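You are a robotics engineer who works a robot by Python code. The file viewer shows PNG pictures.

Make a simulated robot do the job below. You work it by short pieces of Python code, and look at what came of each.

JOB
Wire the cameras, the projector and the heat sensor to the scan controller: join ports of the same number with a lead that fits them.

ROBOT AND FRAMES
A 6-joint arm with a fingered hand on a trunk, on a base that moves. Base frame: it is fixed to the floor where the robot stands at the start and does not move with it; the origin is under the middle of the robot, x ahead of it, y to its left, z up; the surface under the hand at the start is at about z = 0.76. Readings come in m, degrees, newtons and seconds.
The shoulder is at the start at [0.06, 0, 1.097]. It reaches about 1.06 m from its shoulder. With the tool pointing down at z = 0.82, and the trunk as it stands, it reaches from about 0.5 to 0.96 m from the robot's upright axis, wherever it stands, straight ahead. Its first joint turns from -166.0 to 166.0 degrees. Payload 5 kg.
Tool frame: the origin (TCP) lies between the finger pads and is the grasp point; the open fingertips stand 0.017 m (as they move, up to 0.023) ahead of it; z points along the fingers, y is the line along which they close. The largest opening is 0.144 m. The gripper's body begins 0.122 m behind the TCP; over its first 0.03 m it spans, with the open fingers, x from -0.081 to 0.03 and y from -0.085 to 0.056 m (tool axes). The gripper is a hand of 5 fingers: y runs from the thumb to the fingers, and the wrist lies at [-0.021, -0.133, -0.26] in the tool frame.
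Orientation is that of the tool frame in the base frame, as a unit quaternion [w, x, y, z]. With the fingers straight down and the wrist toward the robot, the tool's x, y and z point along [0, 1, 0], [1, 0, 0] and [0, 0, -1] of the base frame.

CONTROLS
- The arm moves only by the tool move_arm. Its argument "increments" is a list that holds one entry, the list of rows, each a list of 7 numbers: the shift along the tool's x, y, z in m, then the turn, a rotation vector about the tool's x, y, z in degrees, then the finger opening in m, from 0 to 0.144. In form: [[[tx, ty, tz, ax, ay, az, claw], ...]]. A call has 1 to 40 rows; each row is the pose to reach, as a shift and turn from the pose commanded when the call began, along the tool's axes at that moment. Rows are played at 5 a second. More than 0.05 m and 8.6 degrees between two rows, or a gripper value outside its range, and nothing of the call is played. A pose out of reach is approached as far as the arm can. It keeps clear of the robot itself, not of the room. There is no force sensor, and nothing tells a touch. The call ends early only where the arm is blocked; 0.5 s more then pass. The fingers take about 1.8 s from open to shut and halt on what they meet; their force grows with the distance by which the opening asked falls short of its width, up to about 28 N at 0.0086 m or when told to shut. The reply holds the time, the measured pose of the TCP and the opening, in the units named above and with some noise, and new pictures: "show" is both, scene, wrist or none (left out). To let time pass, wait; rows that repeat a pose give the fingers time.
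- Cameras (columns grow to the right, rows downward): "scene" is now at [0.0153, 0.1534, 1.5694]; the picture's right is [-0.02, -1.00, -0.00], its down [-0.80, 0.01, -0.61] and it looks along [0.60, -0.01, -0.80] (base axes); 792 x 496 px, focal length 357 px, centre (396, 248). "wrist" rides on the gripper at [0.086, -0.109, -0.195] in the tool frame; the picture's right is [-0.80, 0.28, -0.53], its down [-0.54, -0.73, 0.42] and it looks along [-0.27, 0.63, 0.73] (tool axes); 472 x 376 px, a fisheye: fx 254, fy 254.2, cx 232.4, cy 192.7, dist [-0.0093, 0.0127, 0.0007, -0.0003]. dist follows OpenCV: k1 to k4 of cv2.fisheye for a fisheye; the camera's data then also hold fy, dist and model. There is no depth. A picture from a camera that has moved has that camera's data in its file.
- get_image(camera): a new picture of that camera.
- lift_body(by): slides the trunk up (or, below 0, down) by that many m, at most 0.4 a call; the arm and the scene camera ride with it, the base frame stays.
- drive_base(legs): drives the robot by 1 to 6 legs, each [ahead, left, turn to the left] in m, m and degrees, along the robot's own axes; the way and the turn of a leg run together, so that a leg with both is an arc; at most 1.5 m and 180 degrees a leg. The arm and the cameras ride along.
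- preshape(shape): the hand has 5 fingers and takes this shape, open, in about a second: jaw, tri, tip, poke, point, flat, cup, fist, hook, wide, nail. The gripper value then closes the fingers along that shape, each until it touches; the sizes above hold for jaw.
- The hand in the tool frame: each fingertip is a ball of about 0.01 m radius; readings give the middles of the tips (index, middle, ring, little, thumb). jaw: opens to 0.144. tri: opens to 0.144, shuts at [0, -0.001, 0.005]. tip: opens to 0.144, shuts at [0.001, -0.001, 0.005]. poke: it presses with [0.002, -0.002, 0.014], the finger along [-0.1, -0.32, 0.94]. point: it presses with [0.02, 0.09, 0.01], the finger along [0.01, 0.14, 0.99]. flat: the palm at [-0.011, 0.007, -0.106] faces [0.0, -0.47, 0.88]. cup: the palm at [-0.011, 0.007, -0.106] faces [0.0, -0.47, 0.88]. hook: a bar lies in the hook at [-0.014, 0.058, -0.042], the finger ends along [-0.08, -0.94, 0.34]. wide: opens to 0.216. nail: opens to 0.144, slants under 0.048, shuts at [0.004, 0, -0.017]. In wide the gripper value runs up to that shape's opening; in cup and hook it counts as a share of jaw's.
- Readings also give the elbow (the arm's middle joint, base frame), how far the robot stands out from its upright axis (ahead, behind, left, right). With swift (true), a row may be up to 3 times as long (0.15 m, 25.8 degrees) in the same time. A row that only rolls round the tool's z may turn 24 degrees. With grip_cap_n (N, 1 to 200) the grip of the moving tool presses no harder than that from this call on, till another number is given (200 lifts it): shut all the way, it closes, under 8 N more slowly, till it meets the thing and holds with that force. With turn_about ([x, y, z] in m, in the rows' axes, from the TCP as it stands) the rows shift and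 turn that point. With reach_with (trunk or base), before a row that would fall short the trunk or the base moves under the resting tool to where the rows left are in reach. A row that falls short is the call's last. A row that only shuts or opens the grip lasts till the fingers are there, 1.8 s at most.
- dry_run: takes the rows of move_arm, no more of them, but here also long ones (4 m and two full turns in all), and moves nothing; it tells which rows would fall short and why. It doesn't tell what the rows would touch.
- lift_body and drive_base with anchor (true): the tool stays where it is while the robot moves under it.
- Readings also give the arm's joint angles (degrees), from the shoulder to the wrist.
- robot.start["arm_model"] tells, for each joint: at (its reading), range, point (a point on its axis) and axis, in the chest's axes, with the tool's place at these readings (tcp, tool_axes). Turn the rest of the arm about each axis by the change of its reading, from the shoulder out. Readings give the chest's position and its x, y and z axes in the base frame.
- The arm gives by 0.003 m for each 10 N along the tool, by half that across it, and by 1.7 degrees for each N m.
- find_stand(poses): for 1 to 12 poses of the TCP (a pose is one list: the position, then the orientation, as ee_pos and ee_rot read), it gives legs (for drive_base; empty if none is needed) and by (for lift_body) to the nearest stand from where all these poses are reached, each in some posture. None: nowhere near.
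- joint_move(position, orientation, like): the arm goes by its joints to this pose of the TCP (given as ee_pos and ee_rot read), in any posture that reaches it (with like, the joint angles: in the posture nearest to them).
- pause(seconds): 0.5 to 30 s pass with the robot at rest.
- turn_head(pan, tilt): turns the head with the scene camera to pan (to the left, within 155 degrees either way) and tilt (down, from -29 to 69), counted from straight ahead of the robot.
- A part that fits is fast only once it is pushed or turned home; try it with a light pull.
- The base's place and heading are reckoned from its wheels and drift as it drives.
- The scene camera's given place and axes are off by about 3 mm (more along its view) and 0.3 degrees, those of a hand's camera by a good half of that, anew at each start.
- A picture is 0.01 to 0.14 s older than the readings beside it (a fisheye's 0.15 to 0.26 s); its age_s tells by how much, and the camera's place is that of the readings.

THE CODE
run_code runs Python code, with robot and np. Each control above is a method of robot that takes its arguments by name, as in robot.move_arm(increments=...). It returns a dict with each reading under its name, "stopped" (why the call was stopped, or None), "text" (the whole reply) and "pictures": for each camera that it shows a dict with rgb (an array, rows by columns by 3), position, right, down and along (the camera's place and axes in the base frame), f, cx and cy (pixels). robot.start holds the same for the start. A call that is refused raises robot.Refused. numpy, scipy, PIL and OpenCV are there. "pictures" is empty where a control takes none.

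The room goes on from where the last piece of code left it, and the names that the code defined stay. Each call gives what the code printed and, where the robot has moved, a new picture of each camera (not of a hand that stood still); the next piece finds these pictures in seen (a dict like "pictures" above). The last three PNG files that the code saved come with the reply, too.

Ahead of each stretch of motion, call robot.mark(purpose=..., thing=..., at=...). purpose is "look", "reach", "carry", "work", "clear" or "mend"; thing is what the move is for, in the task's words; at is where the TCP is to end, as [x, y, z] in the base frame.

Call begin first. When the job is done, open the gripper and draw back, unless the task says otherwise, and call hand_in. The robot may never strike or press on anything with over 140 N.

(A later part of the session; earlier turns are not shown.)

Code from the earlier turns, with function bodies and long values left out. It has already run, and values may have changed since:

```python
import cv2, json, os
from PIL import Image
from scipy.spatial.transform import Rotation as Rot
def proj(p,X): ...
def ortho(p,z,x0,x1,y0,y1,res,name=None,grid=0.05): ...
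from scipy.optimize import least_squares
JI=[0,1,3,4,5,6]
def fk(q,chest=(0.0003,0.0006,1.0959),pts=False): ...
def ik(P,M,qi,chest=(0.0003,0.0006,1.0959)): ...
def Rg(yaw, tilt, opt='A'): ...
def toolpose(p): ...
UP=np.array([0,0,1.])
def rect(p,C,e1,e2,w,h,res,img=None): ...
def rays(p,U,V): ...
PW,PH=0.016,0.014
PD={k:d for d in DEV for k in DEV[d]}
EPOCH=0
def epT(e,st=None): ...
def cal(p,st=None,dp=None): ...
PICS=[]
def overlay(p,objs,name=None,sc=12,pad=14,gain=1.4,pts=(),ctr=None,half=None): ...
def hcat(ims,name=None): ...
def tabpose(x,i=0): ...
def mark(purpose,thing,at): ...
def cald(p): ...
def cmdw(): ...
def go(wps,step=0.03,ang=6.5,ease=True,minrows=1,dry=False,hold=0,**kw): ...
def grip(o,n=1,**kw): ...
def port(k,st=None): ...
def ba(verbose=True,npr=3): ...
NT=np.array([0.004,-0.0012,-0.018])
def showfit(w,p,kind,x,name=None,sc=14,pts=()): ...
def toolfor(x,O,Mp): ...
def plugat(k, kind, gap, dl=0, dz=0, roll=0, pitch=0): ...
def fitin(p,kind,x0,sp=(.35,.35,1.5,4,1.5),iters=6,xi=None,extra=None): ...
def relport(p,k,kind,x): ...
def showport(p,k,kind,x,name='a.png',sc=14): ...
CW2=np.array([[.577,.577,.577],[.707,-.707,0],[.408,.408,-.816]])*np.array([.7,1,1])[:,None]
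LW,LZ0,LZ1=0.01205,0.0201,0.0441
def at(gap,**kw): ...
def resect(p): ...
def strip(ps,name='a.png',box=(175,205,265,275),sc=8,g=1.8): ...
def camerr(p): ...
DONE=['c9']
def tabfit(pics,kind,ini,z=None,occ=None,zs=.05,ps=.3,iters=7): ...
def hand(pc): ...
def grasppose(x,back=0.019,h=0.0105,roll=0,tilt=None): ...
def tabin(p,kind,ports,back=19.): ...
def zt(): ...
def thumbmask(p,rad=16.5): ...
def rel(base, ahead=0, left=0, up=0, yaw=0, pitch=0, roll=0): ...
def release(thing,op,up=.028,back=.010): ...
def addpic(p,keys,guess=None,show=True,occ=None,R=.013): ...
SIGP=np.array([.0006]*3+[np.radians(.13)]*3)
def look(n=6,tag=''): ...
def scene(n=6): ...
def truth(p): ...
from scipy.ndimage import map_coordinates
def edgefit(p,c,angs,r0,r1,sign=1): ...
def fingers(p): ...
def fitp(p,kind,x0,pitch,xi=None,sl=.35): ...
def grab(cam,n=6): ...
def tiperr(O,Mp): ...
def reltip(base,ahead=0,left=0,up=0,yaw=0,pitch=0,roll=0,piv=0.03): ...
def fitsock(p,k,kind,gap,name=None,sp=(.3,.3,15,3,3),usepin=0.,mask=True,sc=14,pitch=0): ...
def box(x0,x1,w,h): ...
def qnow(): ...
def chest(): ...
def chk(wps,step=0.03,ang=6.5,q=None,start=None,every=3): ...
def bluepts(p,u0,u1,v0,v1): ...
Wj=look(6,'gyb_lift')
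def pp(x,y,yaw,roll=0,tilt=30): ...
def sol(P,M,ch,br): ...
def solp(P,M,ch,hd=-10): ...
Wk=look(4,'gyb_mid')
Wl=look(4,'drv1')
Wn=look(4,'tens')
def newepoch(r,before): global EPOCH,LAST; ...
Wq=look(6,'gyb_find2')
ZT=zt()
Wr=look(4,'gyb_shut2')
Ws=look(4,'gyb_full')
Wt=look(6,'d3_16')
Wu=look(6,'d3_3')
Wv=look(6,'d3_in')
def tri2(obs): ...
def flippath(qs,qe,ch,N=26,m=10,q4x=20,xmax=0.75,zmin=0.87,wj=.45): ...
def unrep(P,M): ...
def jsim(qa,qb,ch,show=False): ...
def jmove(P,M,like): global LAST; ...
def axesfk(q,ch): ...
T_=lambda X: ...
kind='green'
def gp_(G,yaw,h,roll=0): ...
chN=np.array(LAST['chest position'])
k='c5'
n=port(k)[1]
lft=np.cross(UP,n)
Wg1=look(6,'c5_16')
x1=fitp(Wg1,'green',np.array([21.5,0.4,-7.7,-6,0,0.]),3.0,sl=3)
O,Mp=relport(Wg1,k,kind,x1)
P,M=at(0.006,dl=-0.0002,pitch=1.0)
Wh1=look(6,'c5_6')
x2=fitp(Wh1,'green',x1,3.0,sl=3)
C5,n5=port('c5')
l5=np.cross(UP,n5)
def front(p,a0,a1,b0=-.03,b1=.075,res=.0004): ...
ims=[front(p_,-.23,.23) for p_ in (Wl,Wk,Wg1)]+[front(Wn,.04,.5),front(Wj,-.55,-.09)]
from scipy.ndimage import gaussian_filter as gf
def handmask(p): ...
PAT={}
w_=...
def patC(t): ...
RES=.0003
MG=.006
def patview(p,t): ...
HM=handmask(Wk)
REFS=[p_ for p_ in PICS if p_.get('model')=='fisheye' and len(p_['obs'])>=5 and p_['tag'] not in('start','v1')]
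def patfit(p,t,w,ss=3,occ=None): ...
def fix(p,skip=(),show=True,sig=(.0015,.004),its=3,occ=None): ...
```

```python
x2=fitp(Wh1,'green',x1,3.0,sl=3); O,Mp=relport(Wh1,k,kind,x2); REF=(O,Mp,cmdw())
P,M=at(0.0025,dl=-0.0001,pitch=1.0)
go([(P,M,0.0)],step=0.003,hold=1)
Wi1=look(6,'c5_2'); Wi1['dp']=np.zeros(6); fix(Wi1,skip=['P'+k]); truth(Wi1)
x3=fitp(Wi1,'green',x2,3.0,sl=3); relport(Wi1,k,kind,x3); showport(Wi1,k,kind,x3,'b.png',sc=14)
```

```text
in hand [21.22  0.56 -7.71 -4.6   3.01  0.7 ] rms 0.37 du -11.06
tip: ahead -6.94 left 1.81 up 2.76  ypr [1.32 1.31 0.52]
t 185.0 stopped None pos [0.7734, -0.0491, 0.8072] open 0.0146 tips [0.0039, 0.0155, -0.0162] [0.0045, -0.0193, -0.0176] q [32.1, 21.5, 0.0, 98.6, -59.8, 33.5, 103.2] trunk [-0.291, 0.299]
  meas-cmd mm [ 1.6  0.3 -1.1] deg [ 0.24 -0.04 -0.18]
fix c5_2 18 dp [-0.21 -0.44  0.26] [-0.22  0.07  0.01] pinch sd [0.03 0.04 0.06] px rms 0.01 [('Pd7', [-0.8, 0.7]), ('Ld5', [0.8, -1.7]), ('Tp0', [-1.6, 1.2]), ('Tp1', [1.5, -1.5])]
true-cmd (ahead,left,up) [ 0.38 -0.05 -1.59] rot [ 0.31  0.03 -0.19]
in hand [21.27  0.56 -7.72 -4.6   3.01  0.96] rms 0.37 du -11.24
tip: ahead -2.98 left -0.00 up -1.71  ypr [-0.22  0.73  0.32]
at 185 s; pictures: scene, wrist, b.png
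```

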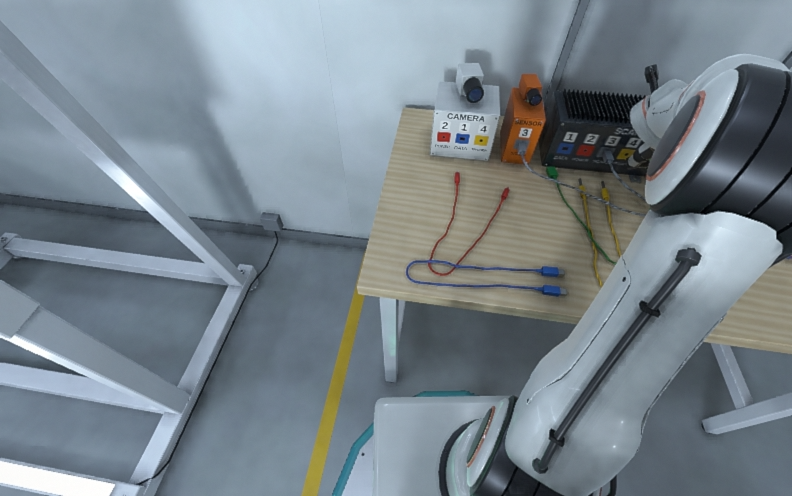

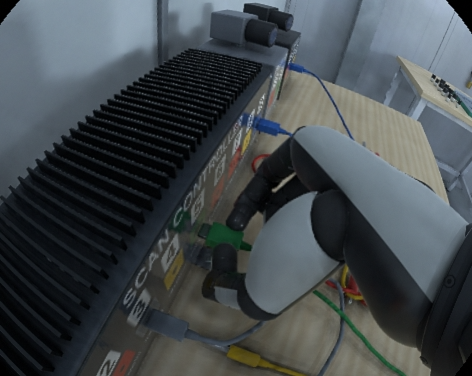

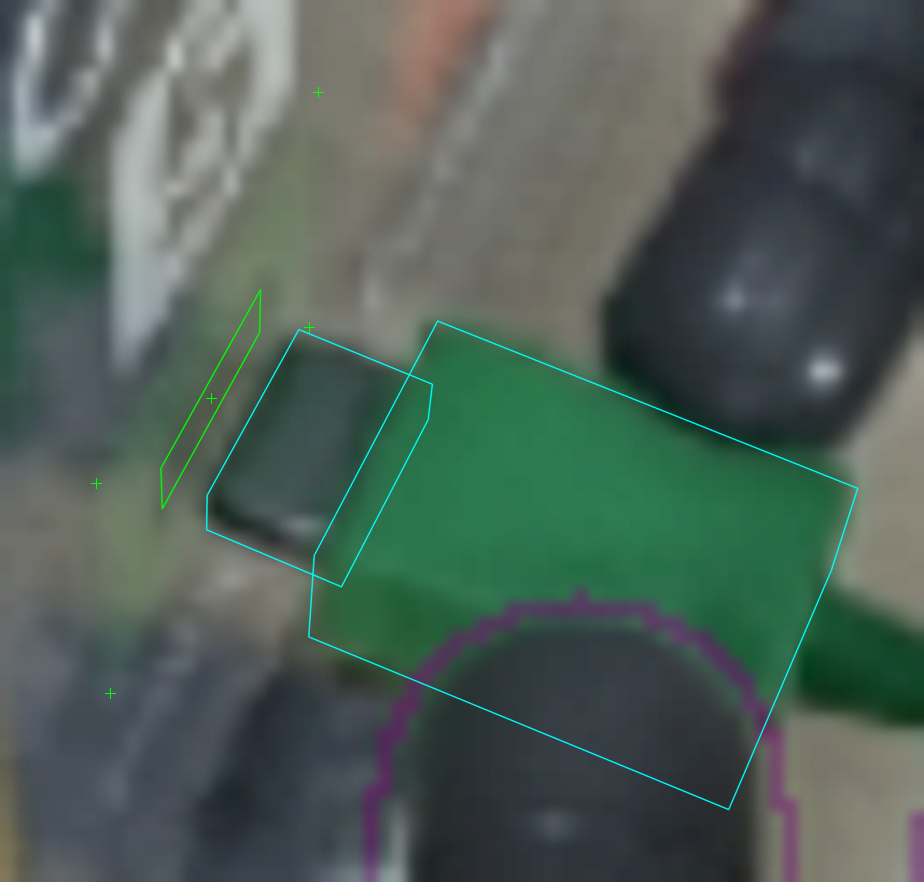

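```python
def qof(P,M,qi,ch): return ik(P,M,qi,ch)[0]
def jerr(W_,qi,ch):
    Re,te=epT(W_['ep']); P,M=hand(cald(W_)); qt=qof(Re.T@(P-te),Re.T@M,qi,ch); qc=qof(*W_['cmd'],qi,ch); return qc,qt
pv=None
for W_ in (Wg1,Wh1,Wi1):
    qc,qt=jerr(W_,qnow(),chN); print(W_['tag'],'err',(qt-qc)[JI].round(2),'move',None if pv is None else (qc-pv)[JI].round(2)); pv=qc
ch2=np.array([0.1303,0.389,1.0962]); pv=None
for W_ in (Wq,Wt,Wu):
    if W_ is Wq: fix(W_,show=False)
    qc,qt=jerr(W_,[0,38,0,110,113,-49,11],ch2); print(W_['tag'],'err',(qt-qc)[JI].round(2),'move',None if pv is None else (qc-pv)[JI].round(2)); pv=qc
q=qnow(); P0,M0=fk(q,chN)
for j in JI:
    q2=q.copy(); q2[j]+=.1; P1,M1=fk(q2,chN); print(j,'tip mm per 0.1 deg',((P1+M1@NT+n*.03-P0-M0@NT-n*.03+np.cross(Rot.from_matrix(M1@M0.T).as_rotvec(),n*.03))@np.stack([n,lft,UP],1)*1e3).round(2))
```

```text
c5_16 err [ 0.14  0.44 -0.37  0.29 -0.21 -0.55] move None
c5_6 err [ 0.11  0.08 -0.09  0.5  -0.32 -0.15] move [  1.16   0.5   -1.73   6.63  -2.85 -10.92]
c5_2 err [ 0.03  0.21 -0.18  0.45  0.09 -0.2 ] move [-0.75  1.09 -1.11 -2.39  1.96  2.17]
gyb_find2 err [ 0.21 -0.21  0.26 -0.82  0.2   0.64] move None
d3_16 err [-0.05 -0.2   0.09  0.27 -0.14 -0.03] move [-24.35  11.91 -24.64  63.27 -14.17 -24.72]
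d3_3 err [ 0.07 -0.24  0.34 -0.32  0.39  0.01] move [-0.12  2.31 -4.47  5.59 -2.58 -3.5 ]
0 tip mm per 0.1 deg [-0.57 -1.18  0.  ]
1 tip mm per 0.1 deg [-0.09  0.04 -1.31]
3 tip mm per 0.1 deg [-0.6   0.25 -1.02]
4 tip mm per 0.1 deg [ 0.01  0.13 -0.07]
5 tip mm per 0.1 deg [-0.33 -0.2  -0.16]
6 tip mm per 0.1 deg [ 0.05 -0.07  0.09]
at 185 s; pictures: none, as the robot has not moved
```

```python
def see(tag,x0,pitch,name='b.png',skip=()):
    W_=look(5,tag); W_['dp']=np.zeros(6); fix(W_,skip=['P'+k,*skip],show=False); truth(W_)
    x=fitp(W_,kind,x0,pitch,sl=3); O,Mp=relport(W_,k,kind,x)
    if name: showport(W_,k,kind,x,name,sc=12)
    return W_,x,(O,Mp,cmdw())
P,M=rel(cmdw(),ahead=1.8,left=-0.1,up=1.2); go([(P,M,0.0)],hold=1)
Wj1,x3,REF=see('c5_1',x3,3.0)
```

```text
t 185.5 stopped None pos [0.7742, -0.051, 0.8081] open 0.0146 tips [0.0039, 0.0155, -0.0162] [0.0045, -0.0193, -0.0176] q [32.0, 21.7, 0.0, 97.9, -59.5, 33.8, 102.6] trunk [-0.291, 0.299]
  meas-cmd mm [ 0.6 -1.1 -1.4] deg [ 0.13 -0.04 -0.21]
true-cmd (ahead,left,up) [ 0.61 -0.27 -1.09] rot [ 0.05 -0.01 -0.19]
in hand [21.24  0.52 -7.73 -4.44  3.01  1.13] rms 0.36 du -11.34
tip: ahead -0.97 left -0.30 up -0.01  ypr [-0.05  0.76  0.24]
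at 186 s; pictures: scene, wrist, b.png
```

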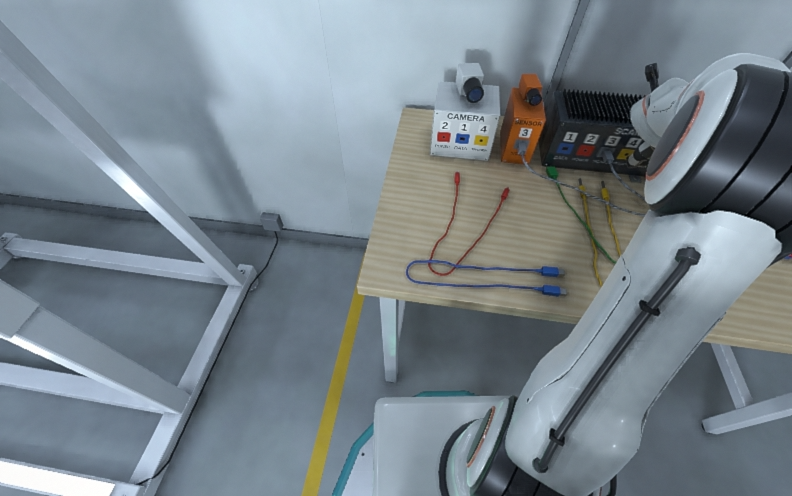

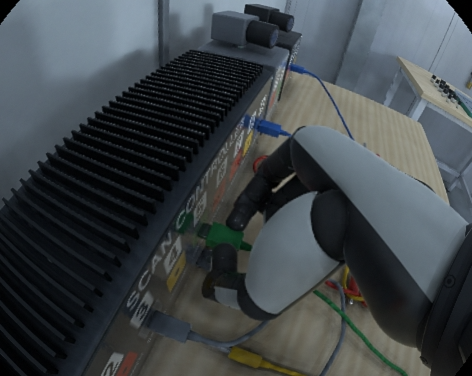

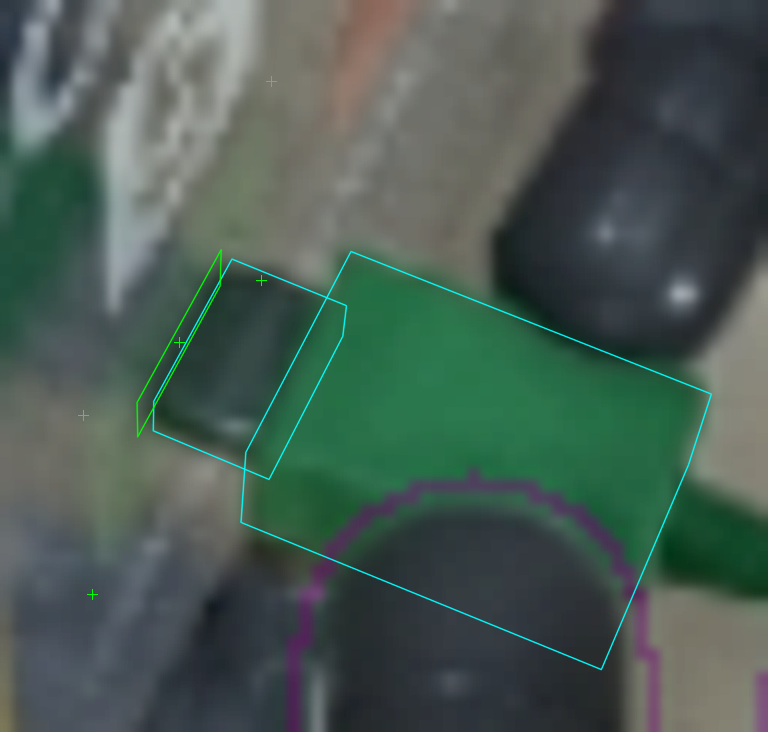

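```python
def seein(tag,gap,name='b.png',prev=None):
    W_=look(5,tag); W_['dp']=np.zeros(6); fix(W_,skip=['P'+k],show=False); truth(W_)
    x,im=fitsock(W_,k,kind,gap,None,sc=11)
    s=strip([W_] if prev is None else [prev,W_],None,box=(185,207,260,265),sc=7)
    hcat([np.array(s),im],name); return W_,x
B_=cmdw(); go([(*rel(B_,ahead=3),0.0),(*rel(B_,ahead=8,left=1.0,yaw=-0.8),0.0)],step=0.003)
Wk1,x4=seein('c5_in',3.0,prev=Wj1)
```

```text
t 187.0 stopped None pos [0.7796, -0.0515, 0.8085] open 0.0144 tips [0.0039, 0.0164, -0.0162] [0.0029, -0.0181, -0.0178] q [31.6, 22.5, 0.0, 96.6, -59.6, 35.1, 102.7] trunk [-0.291, 0.299]
  meas-cmd mm [-2.  -1.2 -1. ] deg [ 0.32 -0.06 -0.19]
true-cmd (ahead,left,up) [-2.32 -1.74  0.11] rot [ 0.17 -0.04 -0.21]
socket: gap,left,up,ypr [ 6.33  0.1  -0.11  4.7   0.45  0.95] | hole-pinch line yaw 3.6 pitch -4.3 dist 25.6 | in hand [19.5 -0.8 -8.9  1.2  2.7  1.5] du -9.3
at 187 s; pictures: scene, wrist, b.png
```

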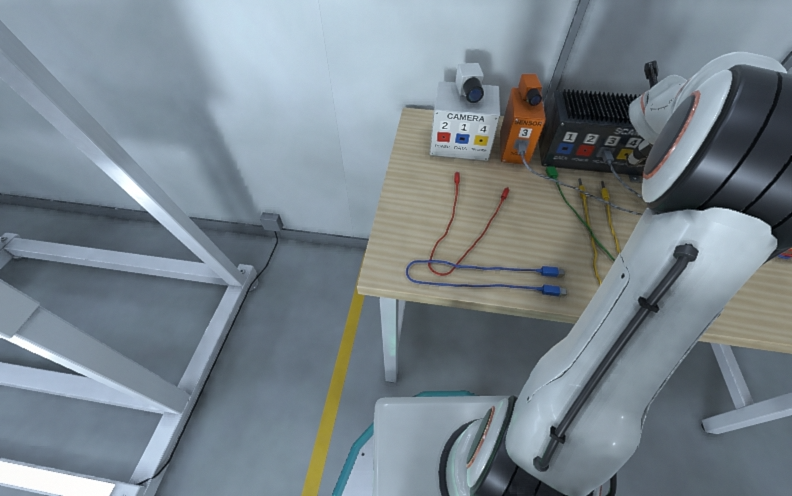

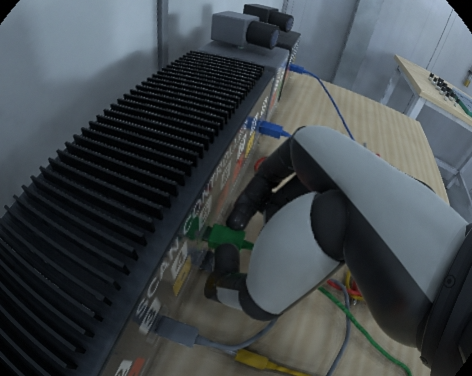

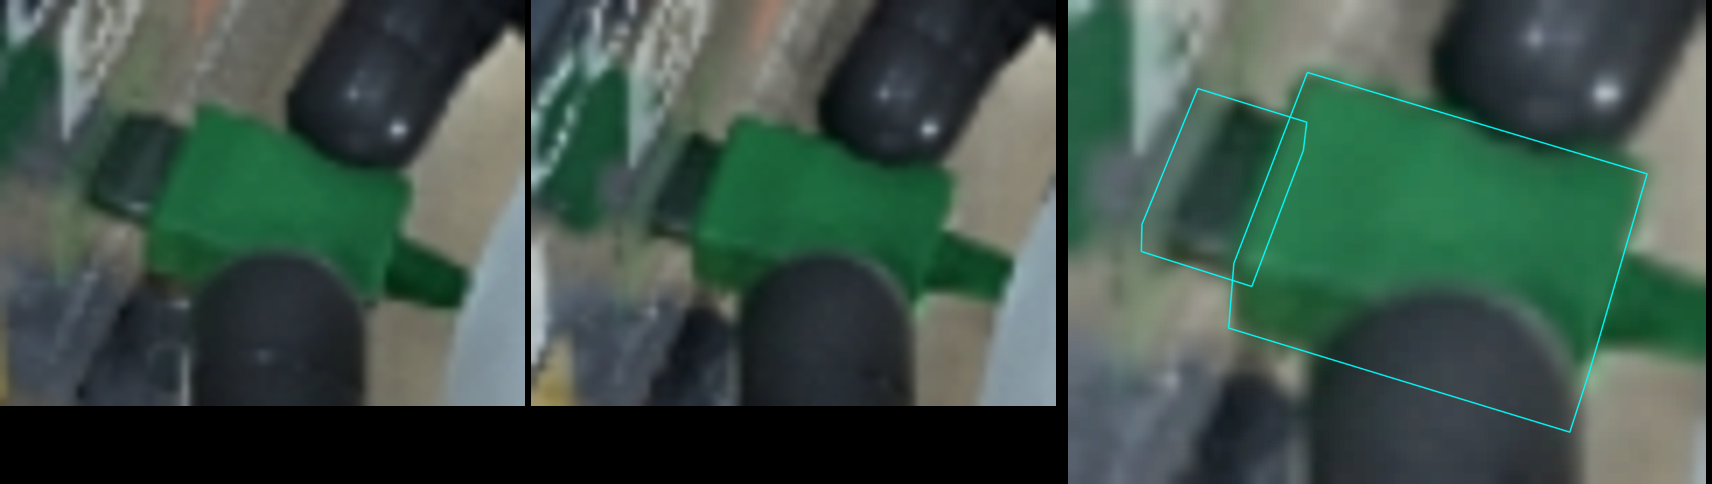

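```python
B_=cmdw(); go([(*rel(B_,ahead=2,left=2.2,up=-.6,yaw=-1.5),0.0),(*rel(B_,ahead=7.5,left=4.0,up=-1.0,yaw=-3),0.0)],step=0.003)
Wl1,x4=seein('c5_in2',1.5,prev=Wk1)
```

```text
t 188.3 stopped None pos [0.7848, -0.051, 0.8084] open 0.0146 tips [0.0039, 0.0164, -0.0162] [0.0037, -0.018, -0.0181] q [30.1, 23.7, 0.0, 94.9, -61.8, 39.2, 105.8] trunk [-0.291, 0.299]
  meas-cmd mm [-4.8 -3.1 -0.1] deg [ 0.37 -0.28 -0.37]
true-cmd (ahead,left,up) [-4.76 -3.54  0.13] rot [ 0.21  0.04 -0.07]
socket: gap,left,up,ypr [ 1.5   0.2  -0.22 -2.43 -2.83  0.88] | hole-pinch line yaw -1.6 pitch -2.7 dist 20.6 | in hand [19.2  0.1 -6.7 -3.1 -0.5  1.6] du -8.2
at 188 s; pictures: scene, wrist, b.png
```

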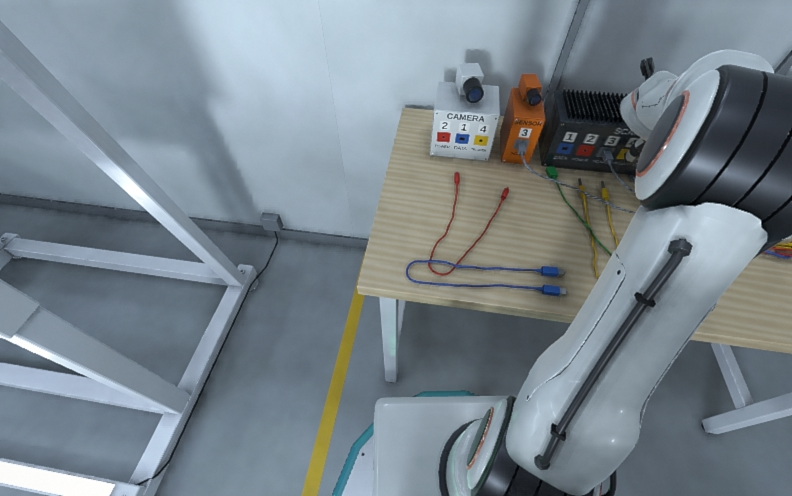

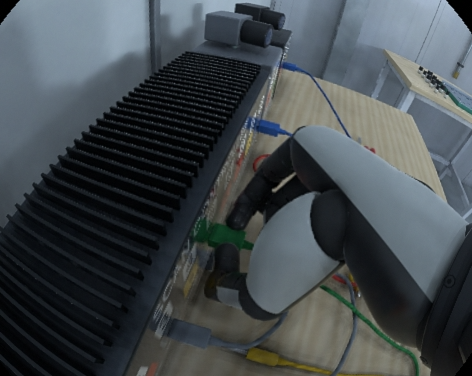

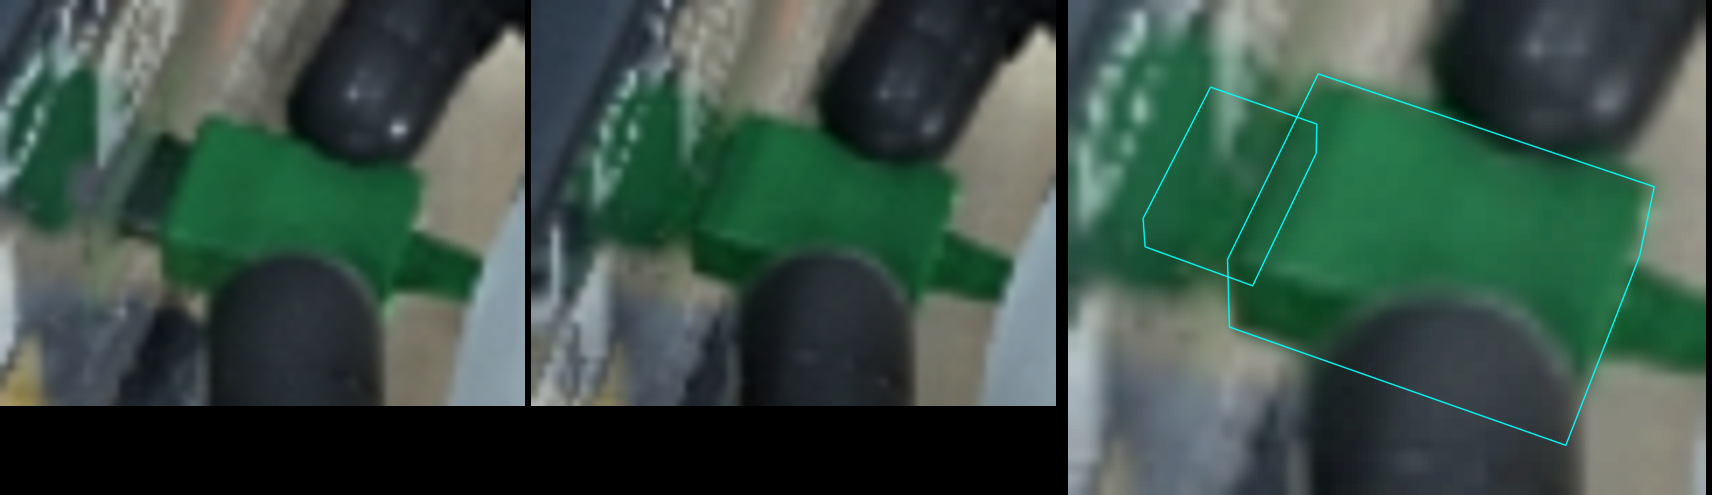

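```python
B_=cmdw(); go([(*rel(B_,ahead=4.5,left=1.0,yaw=-.5),0.0)],step=0.003)
Wm1,x4=seein('c5_home',0.3,prev=Wl1)
```

```text
t 188.9 stopped None pos [0.7872, -0.0519, 0.8082] open 0.0147 tips [0.0039, 0.0164, -0.0162] [0.0031, -0.0181, -0.0189] q [29.7, 24.2, 0.0, 94.4, -62.7, 40.0, 106.8] trunk [-0.291, 0.299]
  meas-cmd mm [-7.  -4.2 -0.3] deg [ 0.11 -0.3  -0.76]
true-cmd (ahead,left,up) [-7.4  -4.7  -0.48] rot [-0.2  -0.18 -0.62]
socket: gap,left,up,ypr [-0.23  0.01 -0.02 -3.27 -1.63  1.29] | hole-pinch line yaw -1.2 pitch -1.1 dist 18.7 | in hand [19.   0.3 -6.4 -2.9  0.5  2.4] du -7.2
at 189 s; pictures: scene, wrist, b.png
```

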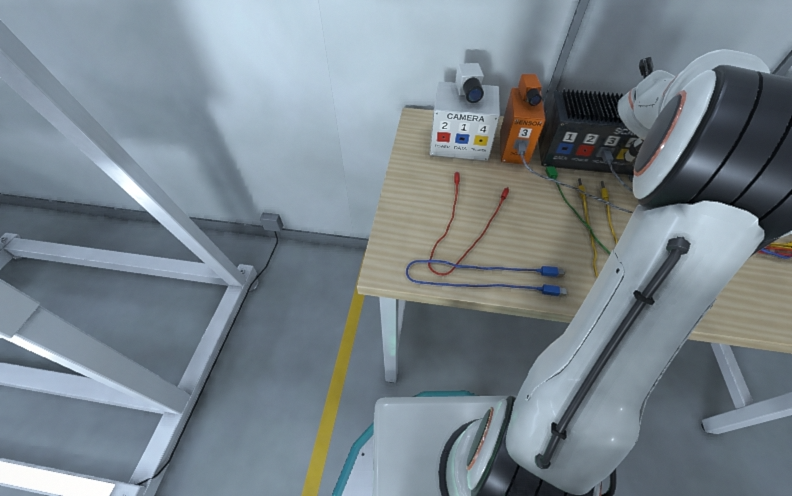

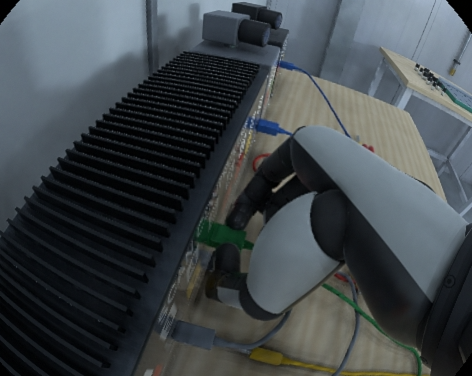

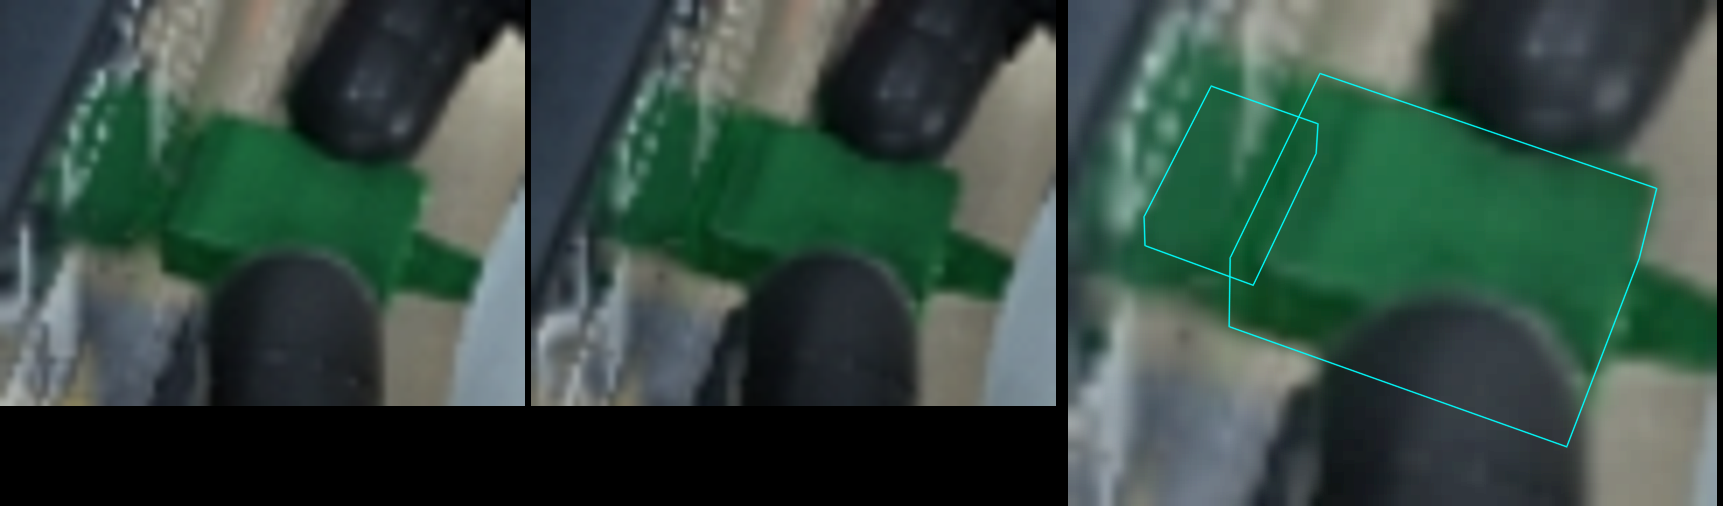

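```python
def pull(thing,ahead=-12,left=-5,up=0,yaw=1.5,prev=None):
    P,M=rel(cmdw(),ahead=ahead,left=left,up=up,yaw=yaw); mark('work',thing,P)
    go([(P,M,0.0)],step=0.006,grip_cap_n=3)
    return seein(k+'_pull',0.2,prev=prev)
Wn1,x5=pull('green lead, light pull at controller port 5',ahead=-12.5,left=-5.5,up=0.3,prev=Wm1)
S11=scene(8); addpic(S11,['d2','d1','d4','c1','c2']); ba(npr=1)
Sc=cald(S11); ortho(Sc,ZT+.006,.68,.88,.04,.30,.00025,'a.png',.02);
```

```text
t 190.4 stopped None pos [0.7832, -0.0507, 0.8088] open 0.0155 tips [0.0037, 0.0181, -0.0166] [0.0037, -0.0197, -0.018] q [30.7, 23.3, 0.0, 95.5, -61.0, 37.8, 104.5] trunk [-0.291, 0.299]
  meas-cmd mm [ 2.3  0.2 -0. ] deg [ 0.24  0.13 -0.22]
true-cmd (ahead,left,up) [ 2.51  0.51 -0.29] rot [ 0.44  0.02 -0.24]
socket: gap,left,up,ypr [-0.28  0.54 -0.08 -3.72 -2.44  1.59] | hole-pinch line yaw -0.4 pitch -2.2 dist 21.3 | in hand [21.7  1.4 -6.6 -5.2 -0.2  2.1] du -7.6
d2 [-0.66  0.79] rms 7.1  | d1 [-0.77  1.  ] rms 6.0  | d4 [-0.84  0.96] rms 4.9  | c1 [-0.88  0.9 ] rms 2.3  | c2 [-0.49  0.84] rms 3.2  | 
w [ 1.53  2.   -0.35] [-0.22  0.16 -0.17] sd [0.25 0.7  0.85] [0.04 0.04 0.04]
s [3.55 1.05 4.7 ] [-0.38  0.04 -0.08] z 0.8188 +- 0.0011 ctl [ 0.7965 -0.06  ] -9.88 ep {3: [-3.19, -7.62, 0.05]}
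  None 5 rms px 0.05 max 0.09 [-0.06  0.02  0.04] [-0.028 -0.024 -0.011]
at 190 s; pictures: scene, wrist, b.png, a.png
```

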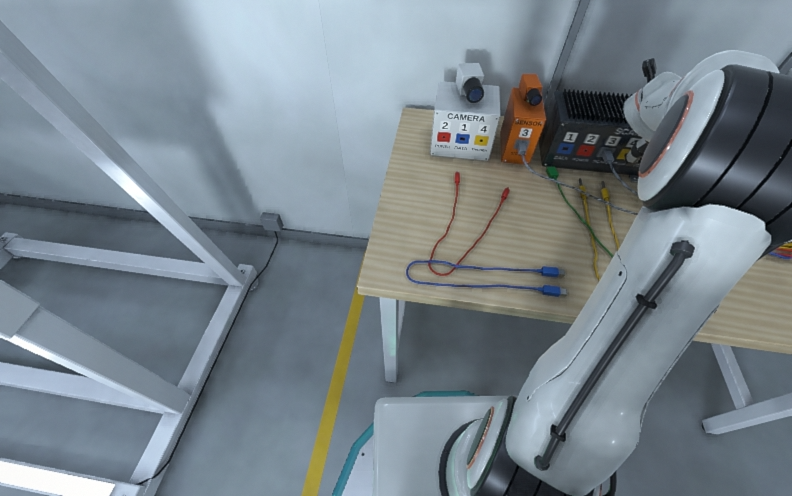

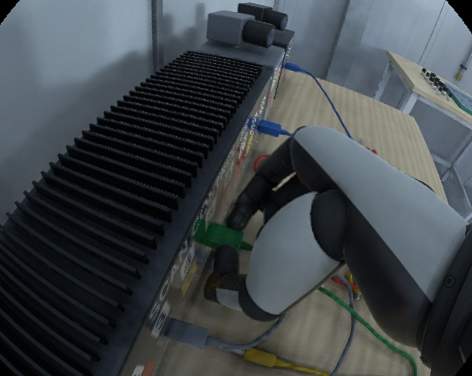

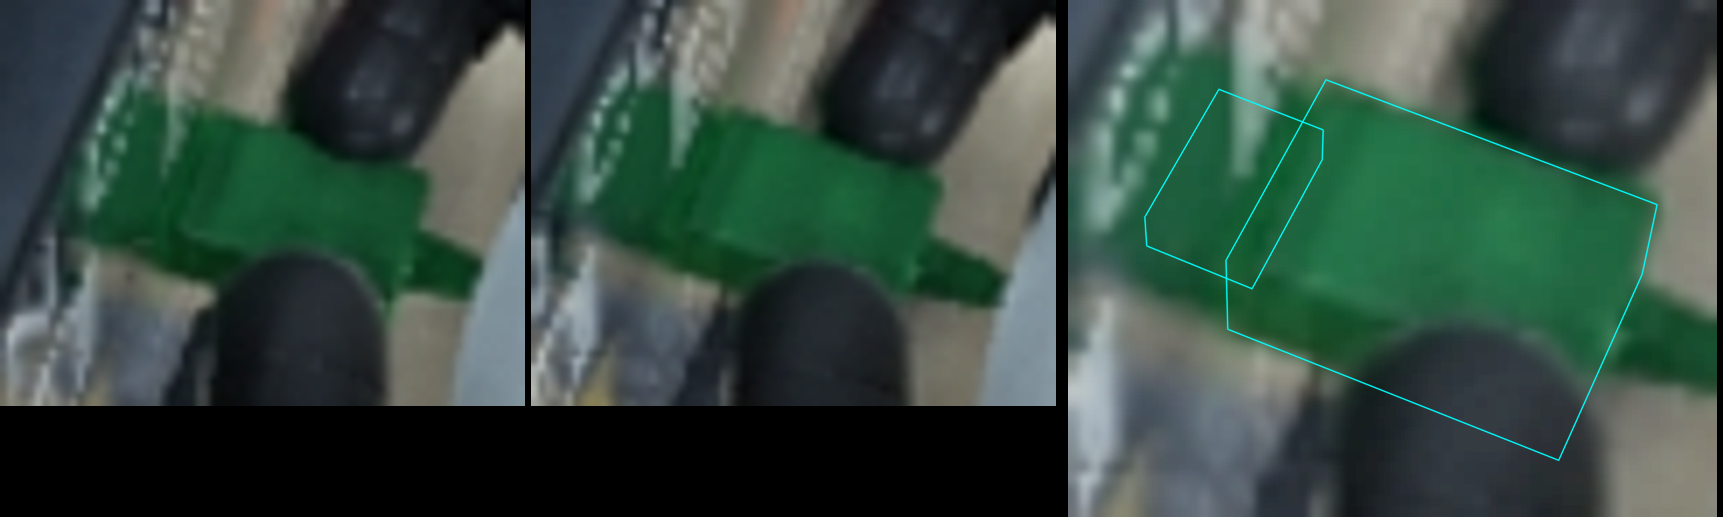

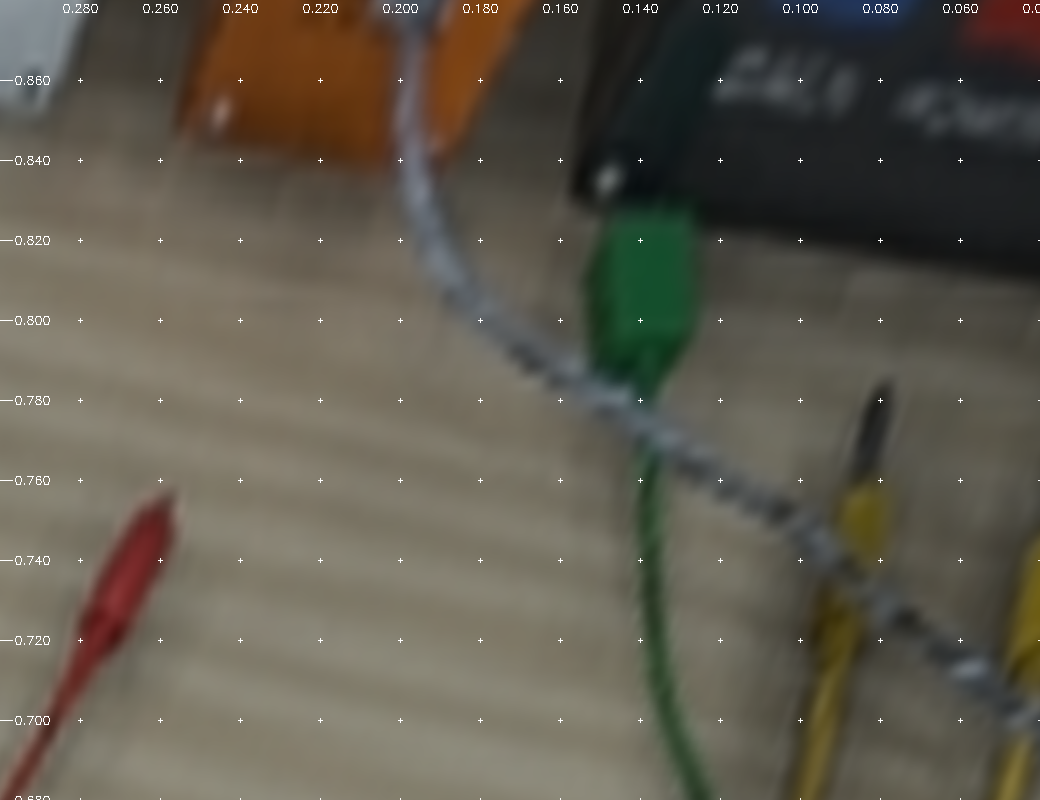

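```python
DONE.append('c5'); ZT=zt()
xg1=tabfit([Sc],'green',[820,139,-3])
w1=release('green lead, controller port 5',0.026)
Pg,Mg=grasppose(xg1,0.0195)
wps=[w1,(w1[0]+UP*.012-n*.06+lft*.02,Rg(-6,30),.026),(*gp_([.655,.085],-3,.062),.026),(*gp_([.655,.130],-3,.029),.026),(*gp_([.70,.136],-3,.026),.026),(*gp_([.765,.140],-3,.026),.026)]
chk(wps,step=.028)
mark('reach','green lead, second plug',Pg)
go(wps,step=.028)
Wo1=look(5,'g1_pre'); Wo1['dp']=np.zeros(6); fix(Wo1); truth(Wo1)
xg1=tabfit([cald(Wo1)],'green',xg1[[0,1,3]],occ=[thumbmask(Wo1)],iters=10)
overlay(cald(Wo1),[('green',*tabpose(xg1))],'b.png',sc=9,pad=30,gain=1.9)
Image.fromarray(Wo1['rgb']).resize((944,752),Image.BICUBIC).save('a.png')
```

```text
green table pose [819.57 140.52 765.32   1.11  -0.32] sd [0.28 0.22 0.05 0.74 0.38] rms 0.66
t 191.9 stopped None pos [0.7827, -0.0519, 0.8075] open 0.0257 tips [0.0031, 0.0233, -0.0151] [0.0026, -0.0248, -0.0183] q [30.8, 23.2, 0.0, 95.7, -61.0, 37.7, 104.6] trunk [-0.291, 0.299]
  meas-cmd mm [ 1.8 -1.  -1.3] deg [ 0.26 -0.01 -0.34]
0 [ 0.775 -0.058  0.823] [ 31.  22.   0.  96. -60.  38. 103.] 
3 [ 0.713 -0.027  0.849] [ 33.   9.   0. 110. -58.  32. 103.] 
6 [0.671 0.038 0.828] [ 30.  -0.   0. 124. -66.  30. 114.] 
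9 [0.66  0.113 0.783] [ 21.  -3.   0. 134. -80.  33. 134.] 
12 [0.715 0.135 0.768] [ 15.   6.   0. 127. -82.  37. 138.] 
15 [0.77  0.139 0.768] [ 13.  13.   0. 118. -79.  40. 135.] 
rows 16 max joint step 8.2
t 195.4 stopped None pos [0.7753, 0.1437, 0.767] open 0.0271 tips [0.0032, 0.0242, -0.0162] [0.0026, -0.0248, -0.0183] q [12.7, 13.0, 0.0, 117.2, -78.4, 39.9, 133.6] trunk [-0.291, 0.299]
  meas-cmd mm [ 1.5 -1.8 -1.2] deg [-0.02  0.32  0.07]
fix g1_pre 21 dp [-0.98  1.   -0.47] [0.07 0.21 0.12] pinch sd [0.05 0.03 0.05] px rms 0.01 []
true-cmd (ahead,left,up) [ 0.77 -0.16 -0.34] rot [-0.    0.22 -0.01]
green table pose [819.83 141.38 765.32   3.94   0.09] sd [0.06 0.07 0.05 0.25 0.29] rms 0.28
at 196 s; pictures: scene, wrist, b.png, a.png
```

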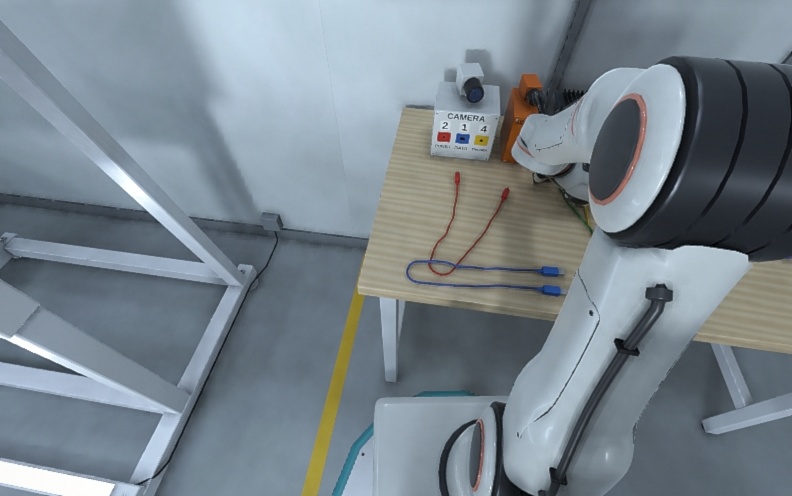

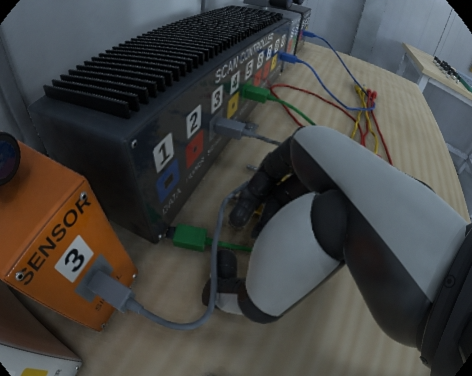

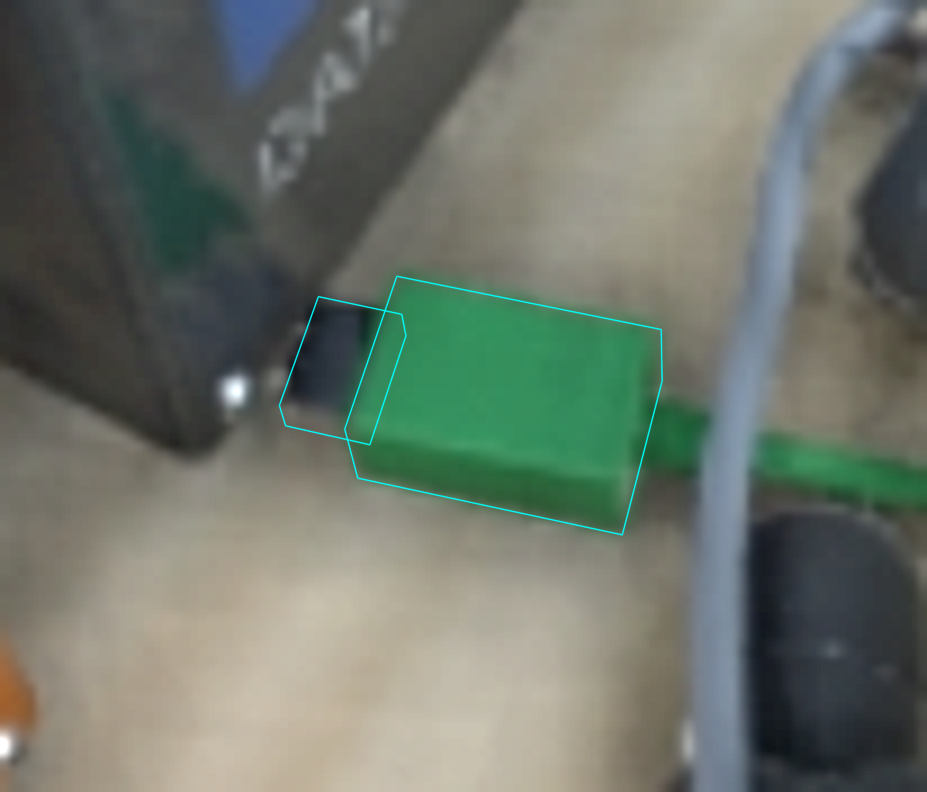

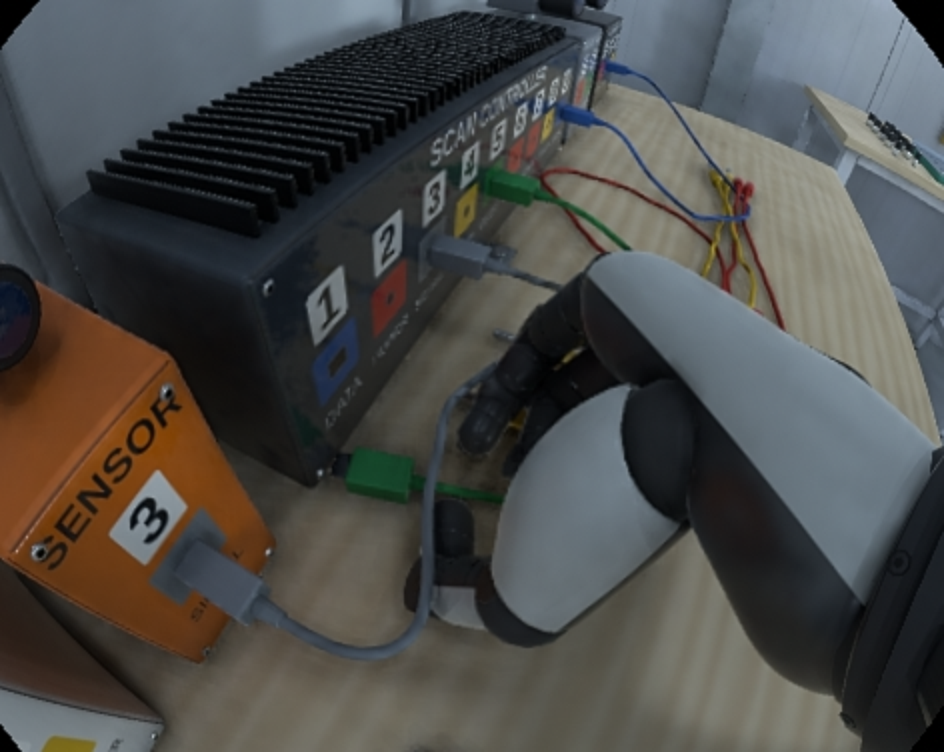

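```python
Pg,Mg=grasppose(xg1,0.020); d=np.array([.0007,-.0002,0])
go([(Pg-d+np.array([-.004,0,.013]),Mg,.026),(Pg-d,Mg,.026)],step=.013)
grip(0.0,1,grip_cap_n=8)
def tabin2(tag,back=20.,show=True):
    W_=look(5,tag); W_['dp']=np.zeros(6); fix(W_,show=False); truth(W_); x=tabin(W_,kind,[],back); print('du %.2f'%np.diff(np.array(fingers(W_))[::-1,0])[0])
    if show: showfit(cald(W_),W_,kind,x,'b.png',sc=12)
    return W_,x
Wp1,xa=tabin2('g1_shut')
```

```text
t 197.2 stopped None pos [0.8081, 0.1454, 0.7553] open 0.0268 tips [0.0034, 0.0221, -0.0174] [0.0037, -0.0236, -0.0172] q [14.4, 17.1, 0.0, 113.9, -79.9, 32.1, 133.5] trunk [-0.291, 0.299]
  meas-cmd mm [ 0.  -1.   2.6] deg [ 0.14 -0.26  0.05]
t 197.9 stopped None pos [0.8083, 0.1459, 0.7553] open 0.0165 tips [0.0045, 0.0176, -0.0152] [0.0044, -0.0197, -0.0168] q [14.4, 17.0, 0.0, 113.9, -79.8, 32.2, 133.4] trunk [-0.291, 0.299]
  meas-cmd mm [ 0.2 -0.5  2.6] deg [ 0.14 -0.26  0.05]
true-cmd (ahead,left,up) [ 0.13 -0.74  2.51] rot [ 0.21 -0.28 -0.06]
green table pose [818.83 142.17 765.3   12.19   6.88] sd [0.07 0.09 0.05 0.37 0.74] rms 0.74
in hand (table) [20.09 -1.53 -9.94  8.32  6.54 -0.09]
du -10.16
at 198 s; pictures: scene, wrist, b.png
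```

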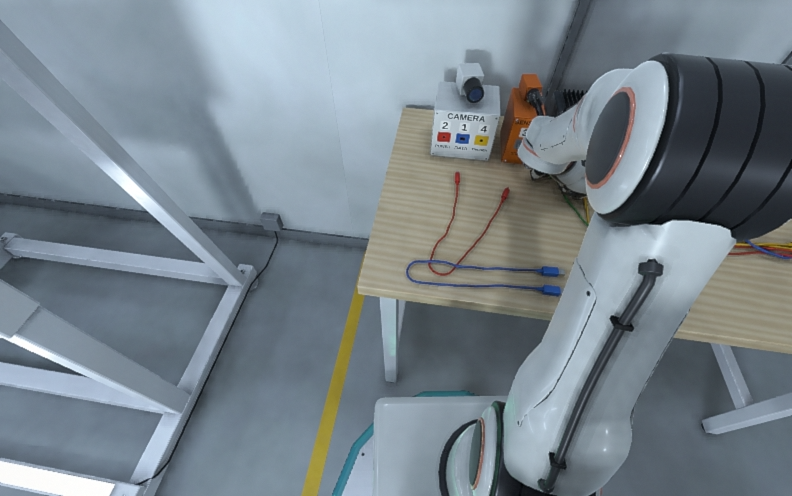

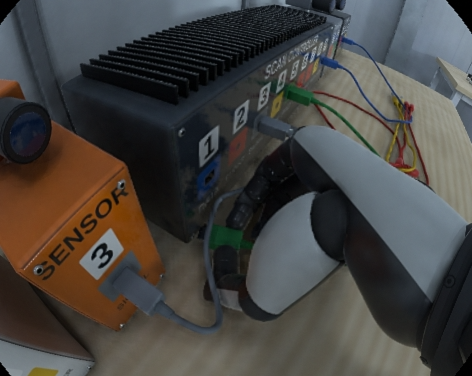

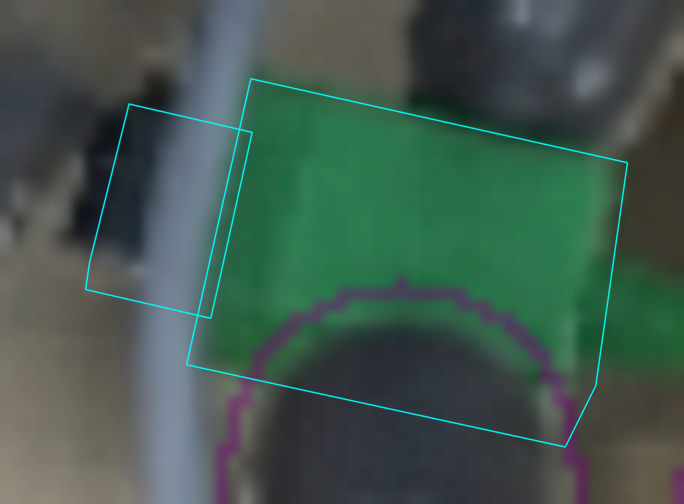

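```python
k='d5'; n=port(k)[1]; lft=np.cross(UP,n)
xi0=np.array([20.5,0.0,-7.5,-3,1,0])
Pt,Mt=toolfor(xi0,*plugat(k,kind,0.016)); P,M=cmdw()
wps=[(P+UP*.010+np.array([-.012,0,0]),M,0.0),(*gp_([.72,.133],0,.024),0.0),(*gp_([.655,.115],-10,.04),0.0),(*gp_([.625,.02],-28,.115),0.0),(*gp_([.63,-.18],-30,.125),0.0),(Pt-n*.04+lft*.02+UP*.025,Rg(-15,30),0.0),(Pt,Mt,0.0)]
chk(wps,step=.034,every=2); go(wps,step=.034,dry=True)
```

```text
0 [0.794 0.139 0.763] [ 15.  15.   0. 116. -79.  32. 132.] 
2 [0.73  0.132 0.766] [ 16.   7.   0. 125. -82.  33. 137.] 
4 [0.665 0.116 0.779] [ 17.  -0.   0. 132. -80.  40. 137.] 
6 [0.64  0.078 0.817] [ 20.  -3.   0. 128. -74.  48. 129.] 
8 [0.629 0.021 0.856] [ 25.  -1.   0. 120. -71.  56. 122.] 
10 [ 0.63  -0.039  0.862] [ 31.   4.   0. 114. -69.  53. 118.] 
12 [ 0.631 -0.105  0.866] [ 38.  10.   0. 106. -66.  49. 112.] 
14 [ 0.634 -0.172  0.867] [ 43.  17.   0.  97. -62.  47. 106.] 
16 [ 0.639 -0.238  0.863] [ 49.  24.   0.  87. -53.  40.  94.] 
18 [ 0.652 -0.304  0.848] [ 54.  34.   0.  75. -40.  36.  77.] 
20 [ 0.675 -0.352  0.827] [ 57.  45.   0.  60. -26.  36.  57.] 
22 [ 0.702 -0.368  0.809] [ 57.  53.   0.  48. -19.  39.  45.] 
rows 23 max joint step 10.9
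23 every row is in reach
fingertips at the last pose, as now bent (base frame): [[0.7, -0.378, 0.824], [0.663, -0.352, 0.864], [0.638, -0.344, 0.862], [0.62, -0.339, 0.863], [0.704, -0.341, 0.826]]
at 198 s; pictures: scene, wrist
```

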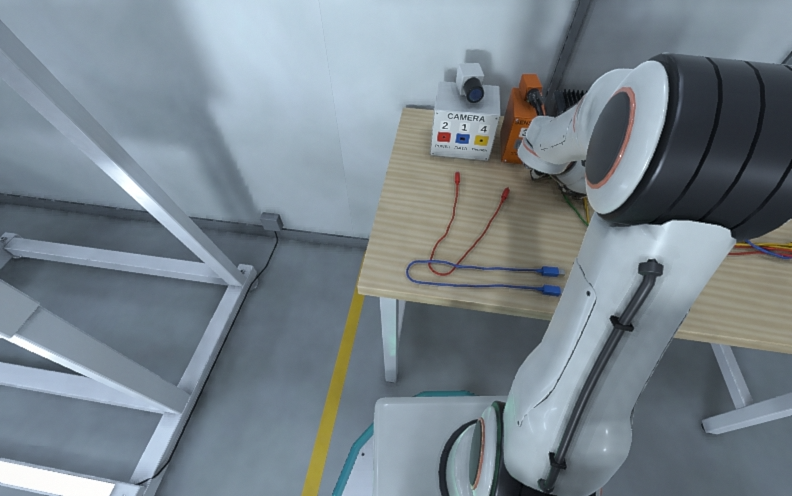

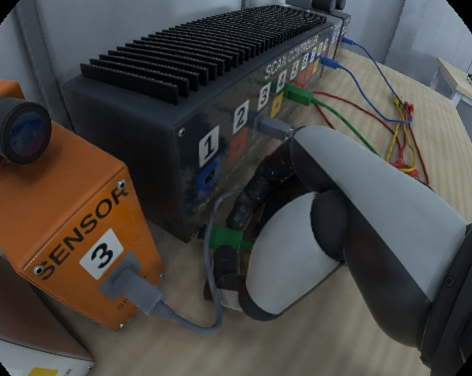

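```python
grip(0.0,1,grip_cap_n=200)
mark('carry','green lead, second plug to projector port 5',Pt)
go(wps[:3],step=.03)
Wq1=look(5,'g1_back'); Wq1['dp']=np.zeros(6); fix(Wq1,show=False); truth(Wq1)
x1=fitin(Wq1,'green',xi0,sp=(.7,.1,6,6,2)); print('du %.2f'%np.diff(np.array(fingers(Wq1))[::-1,0])[0])
showfit(cald(Wq1),Wq1,'green',x1,'b.png',sc=12);
```

```text
t 198.9 stopped None pos [0.8072, 0.1462, 0.7545] open 0.0143 tips [0.0099, 0.016, -0.0163] [0.0036, -0.0187, -0.0192] q [14.4, 17.1, 0.0, 114.0, -79.8, 32.1, 133.6] trunk [-0.291, 0.299]
  meas-cmd mm [-0.9 -0.2  1.8] deg [ 0.19 -0.15 -0.17]
t 201.2 stopped None pos [0.6663, 0.1192, 0.7813] open 0.0117 tips [0.005, 0.016, -0.0147] [0.0031, -0.0197, -0.0189] q [17.4, -0.5, 0.0, 131.6, -79.7, 41.5, 135.9] trunk [-0.291, 0.299]
  meas-cmd mm [ 2.8 -0.7 -0.9] deg [-0.08  0.34  0.27]
true-cmd (ahead,left,up) [ 1.   -0.6  -0.56] rot [-0.05  0.16  0.12]
in hand [22.1   0.61 -7.51  9.74  3.38  1.43] rms 0.44
du -4.86
at 201 s; pictures: scene, wrist, b.png
```

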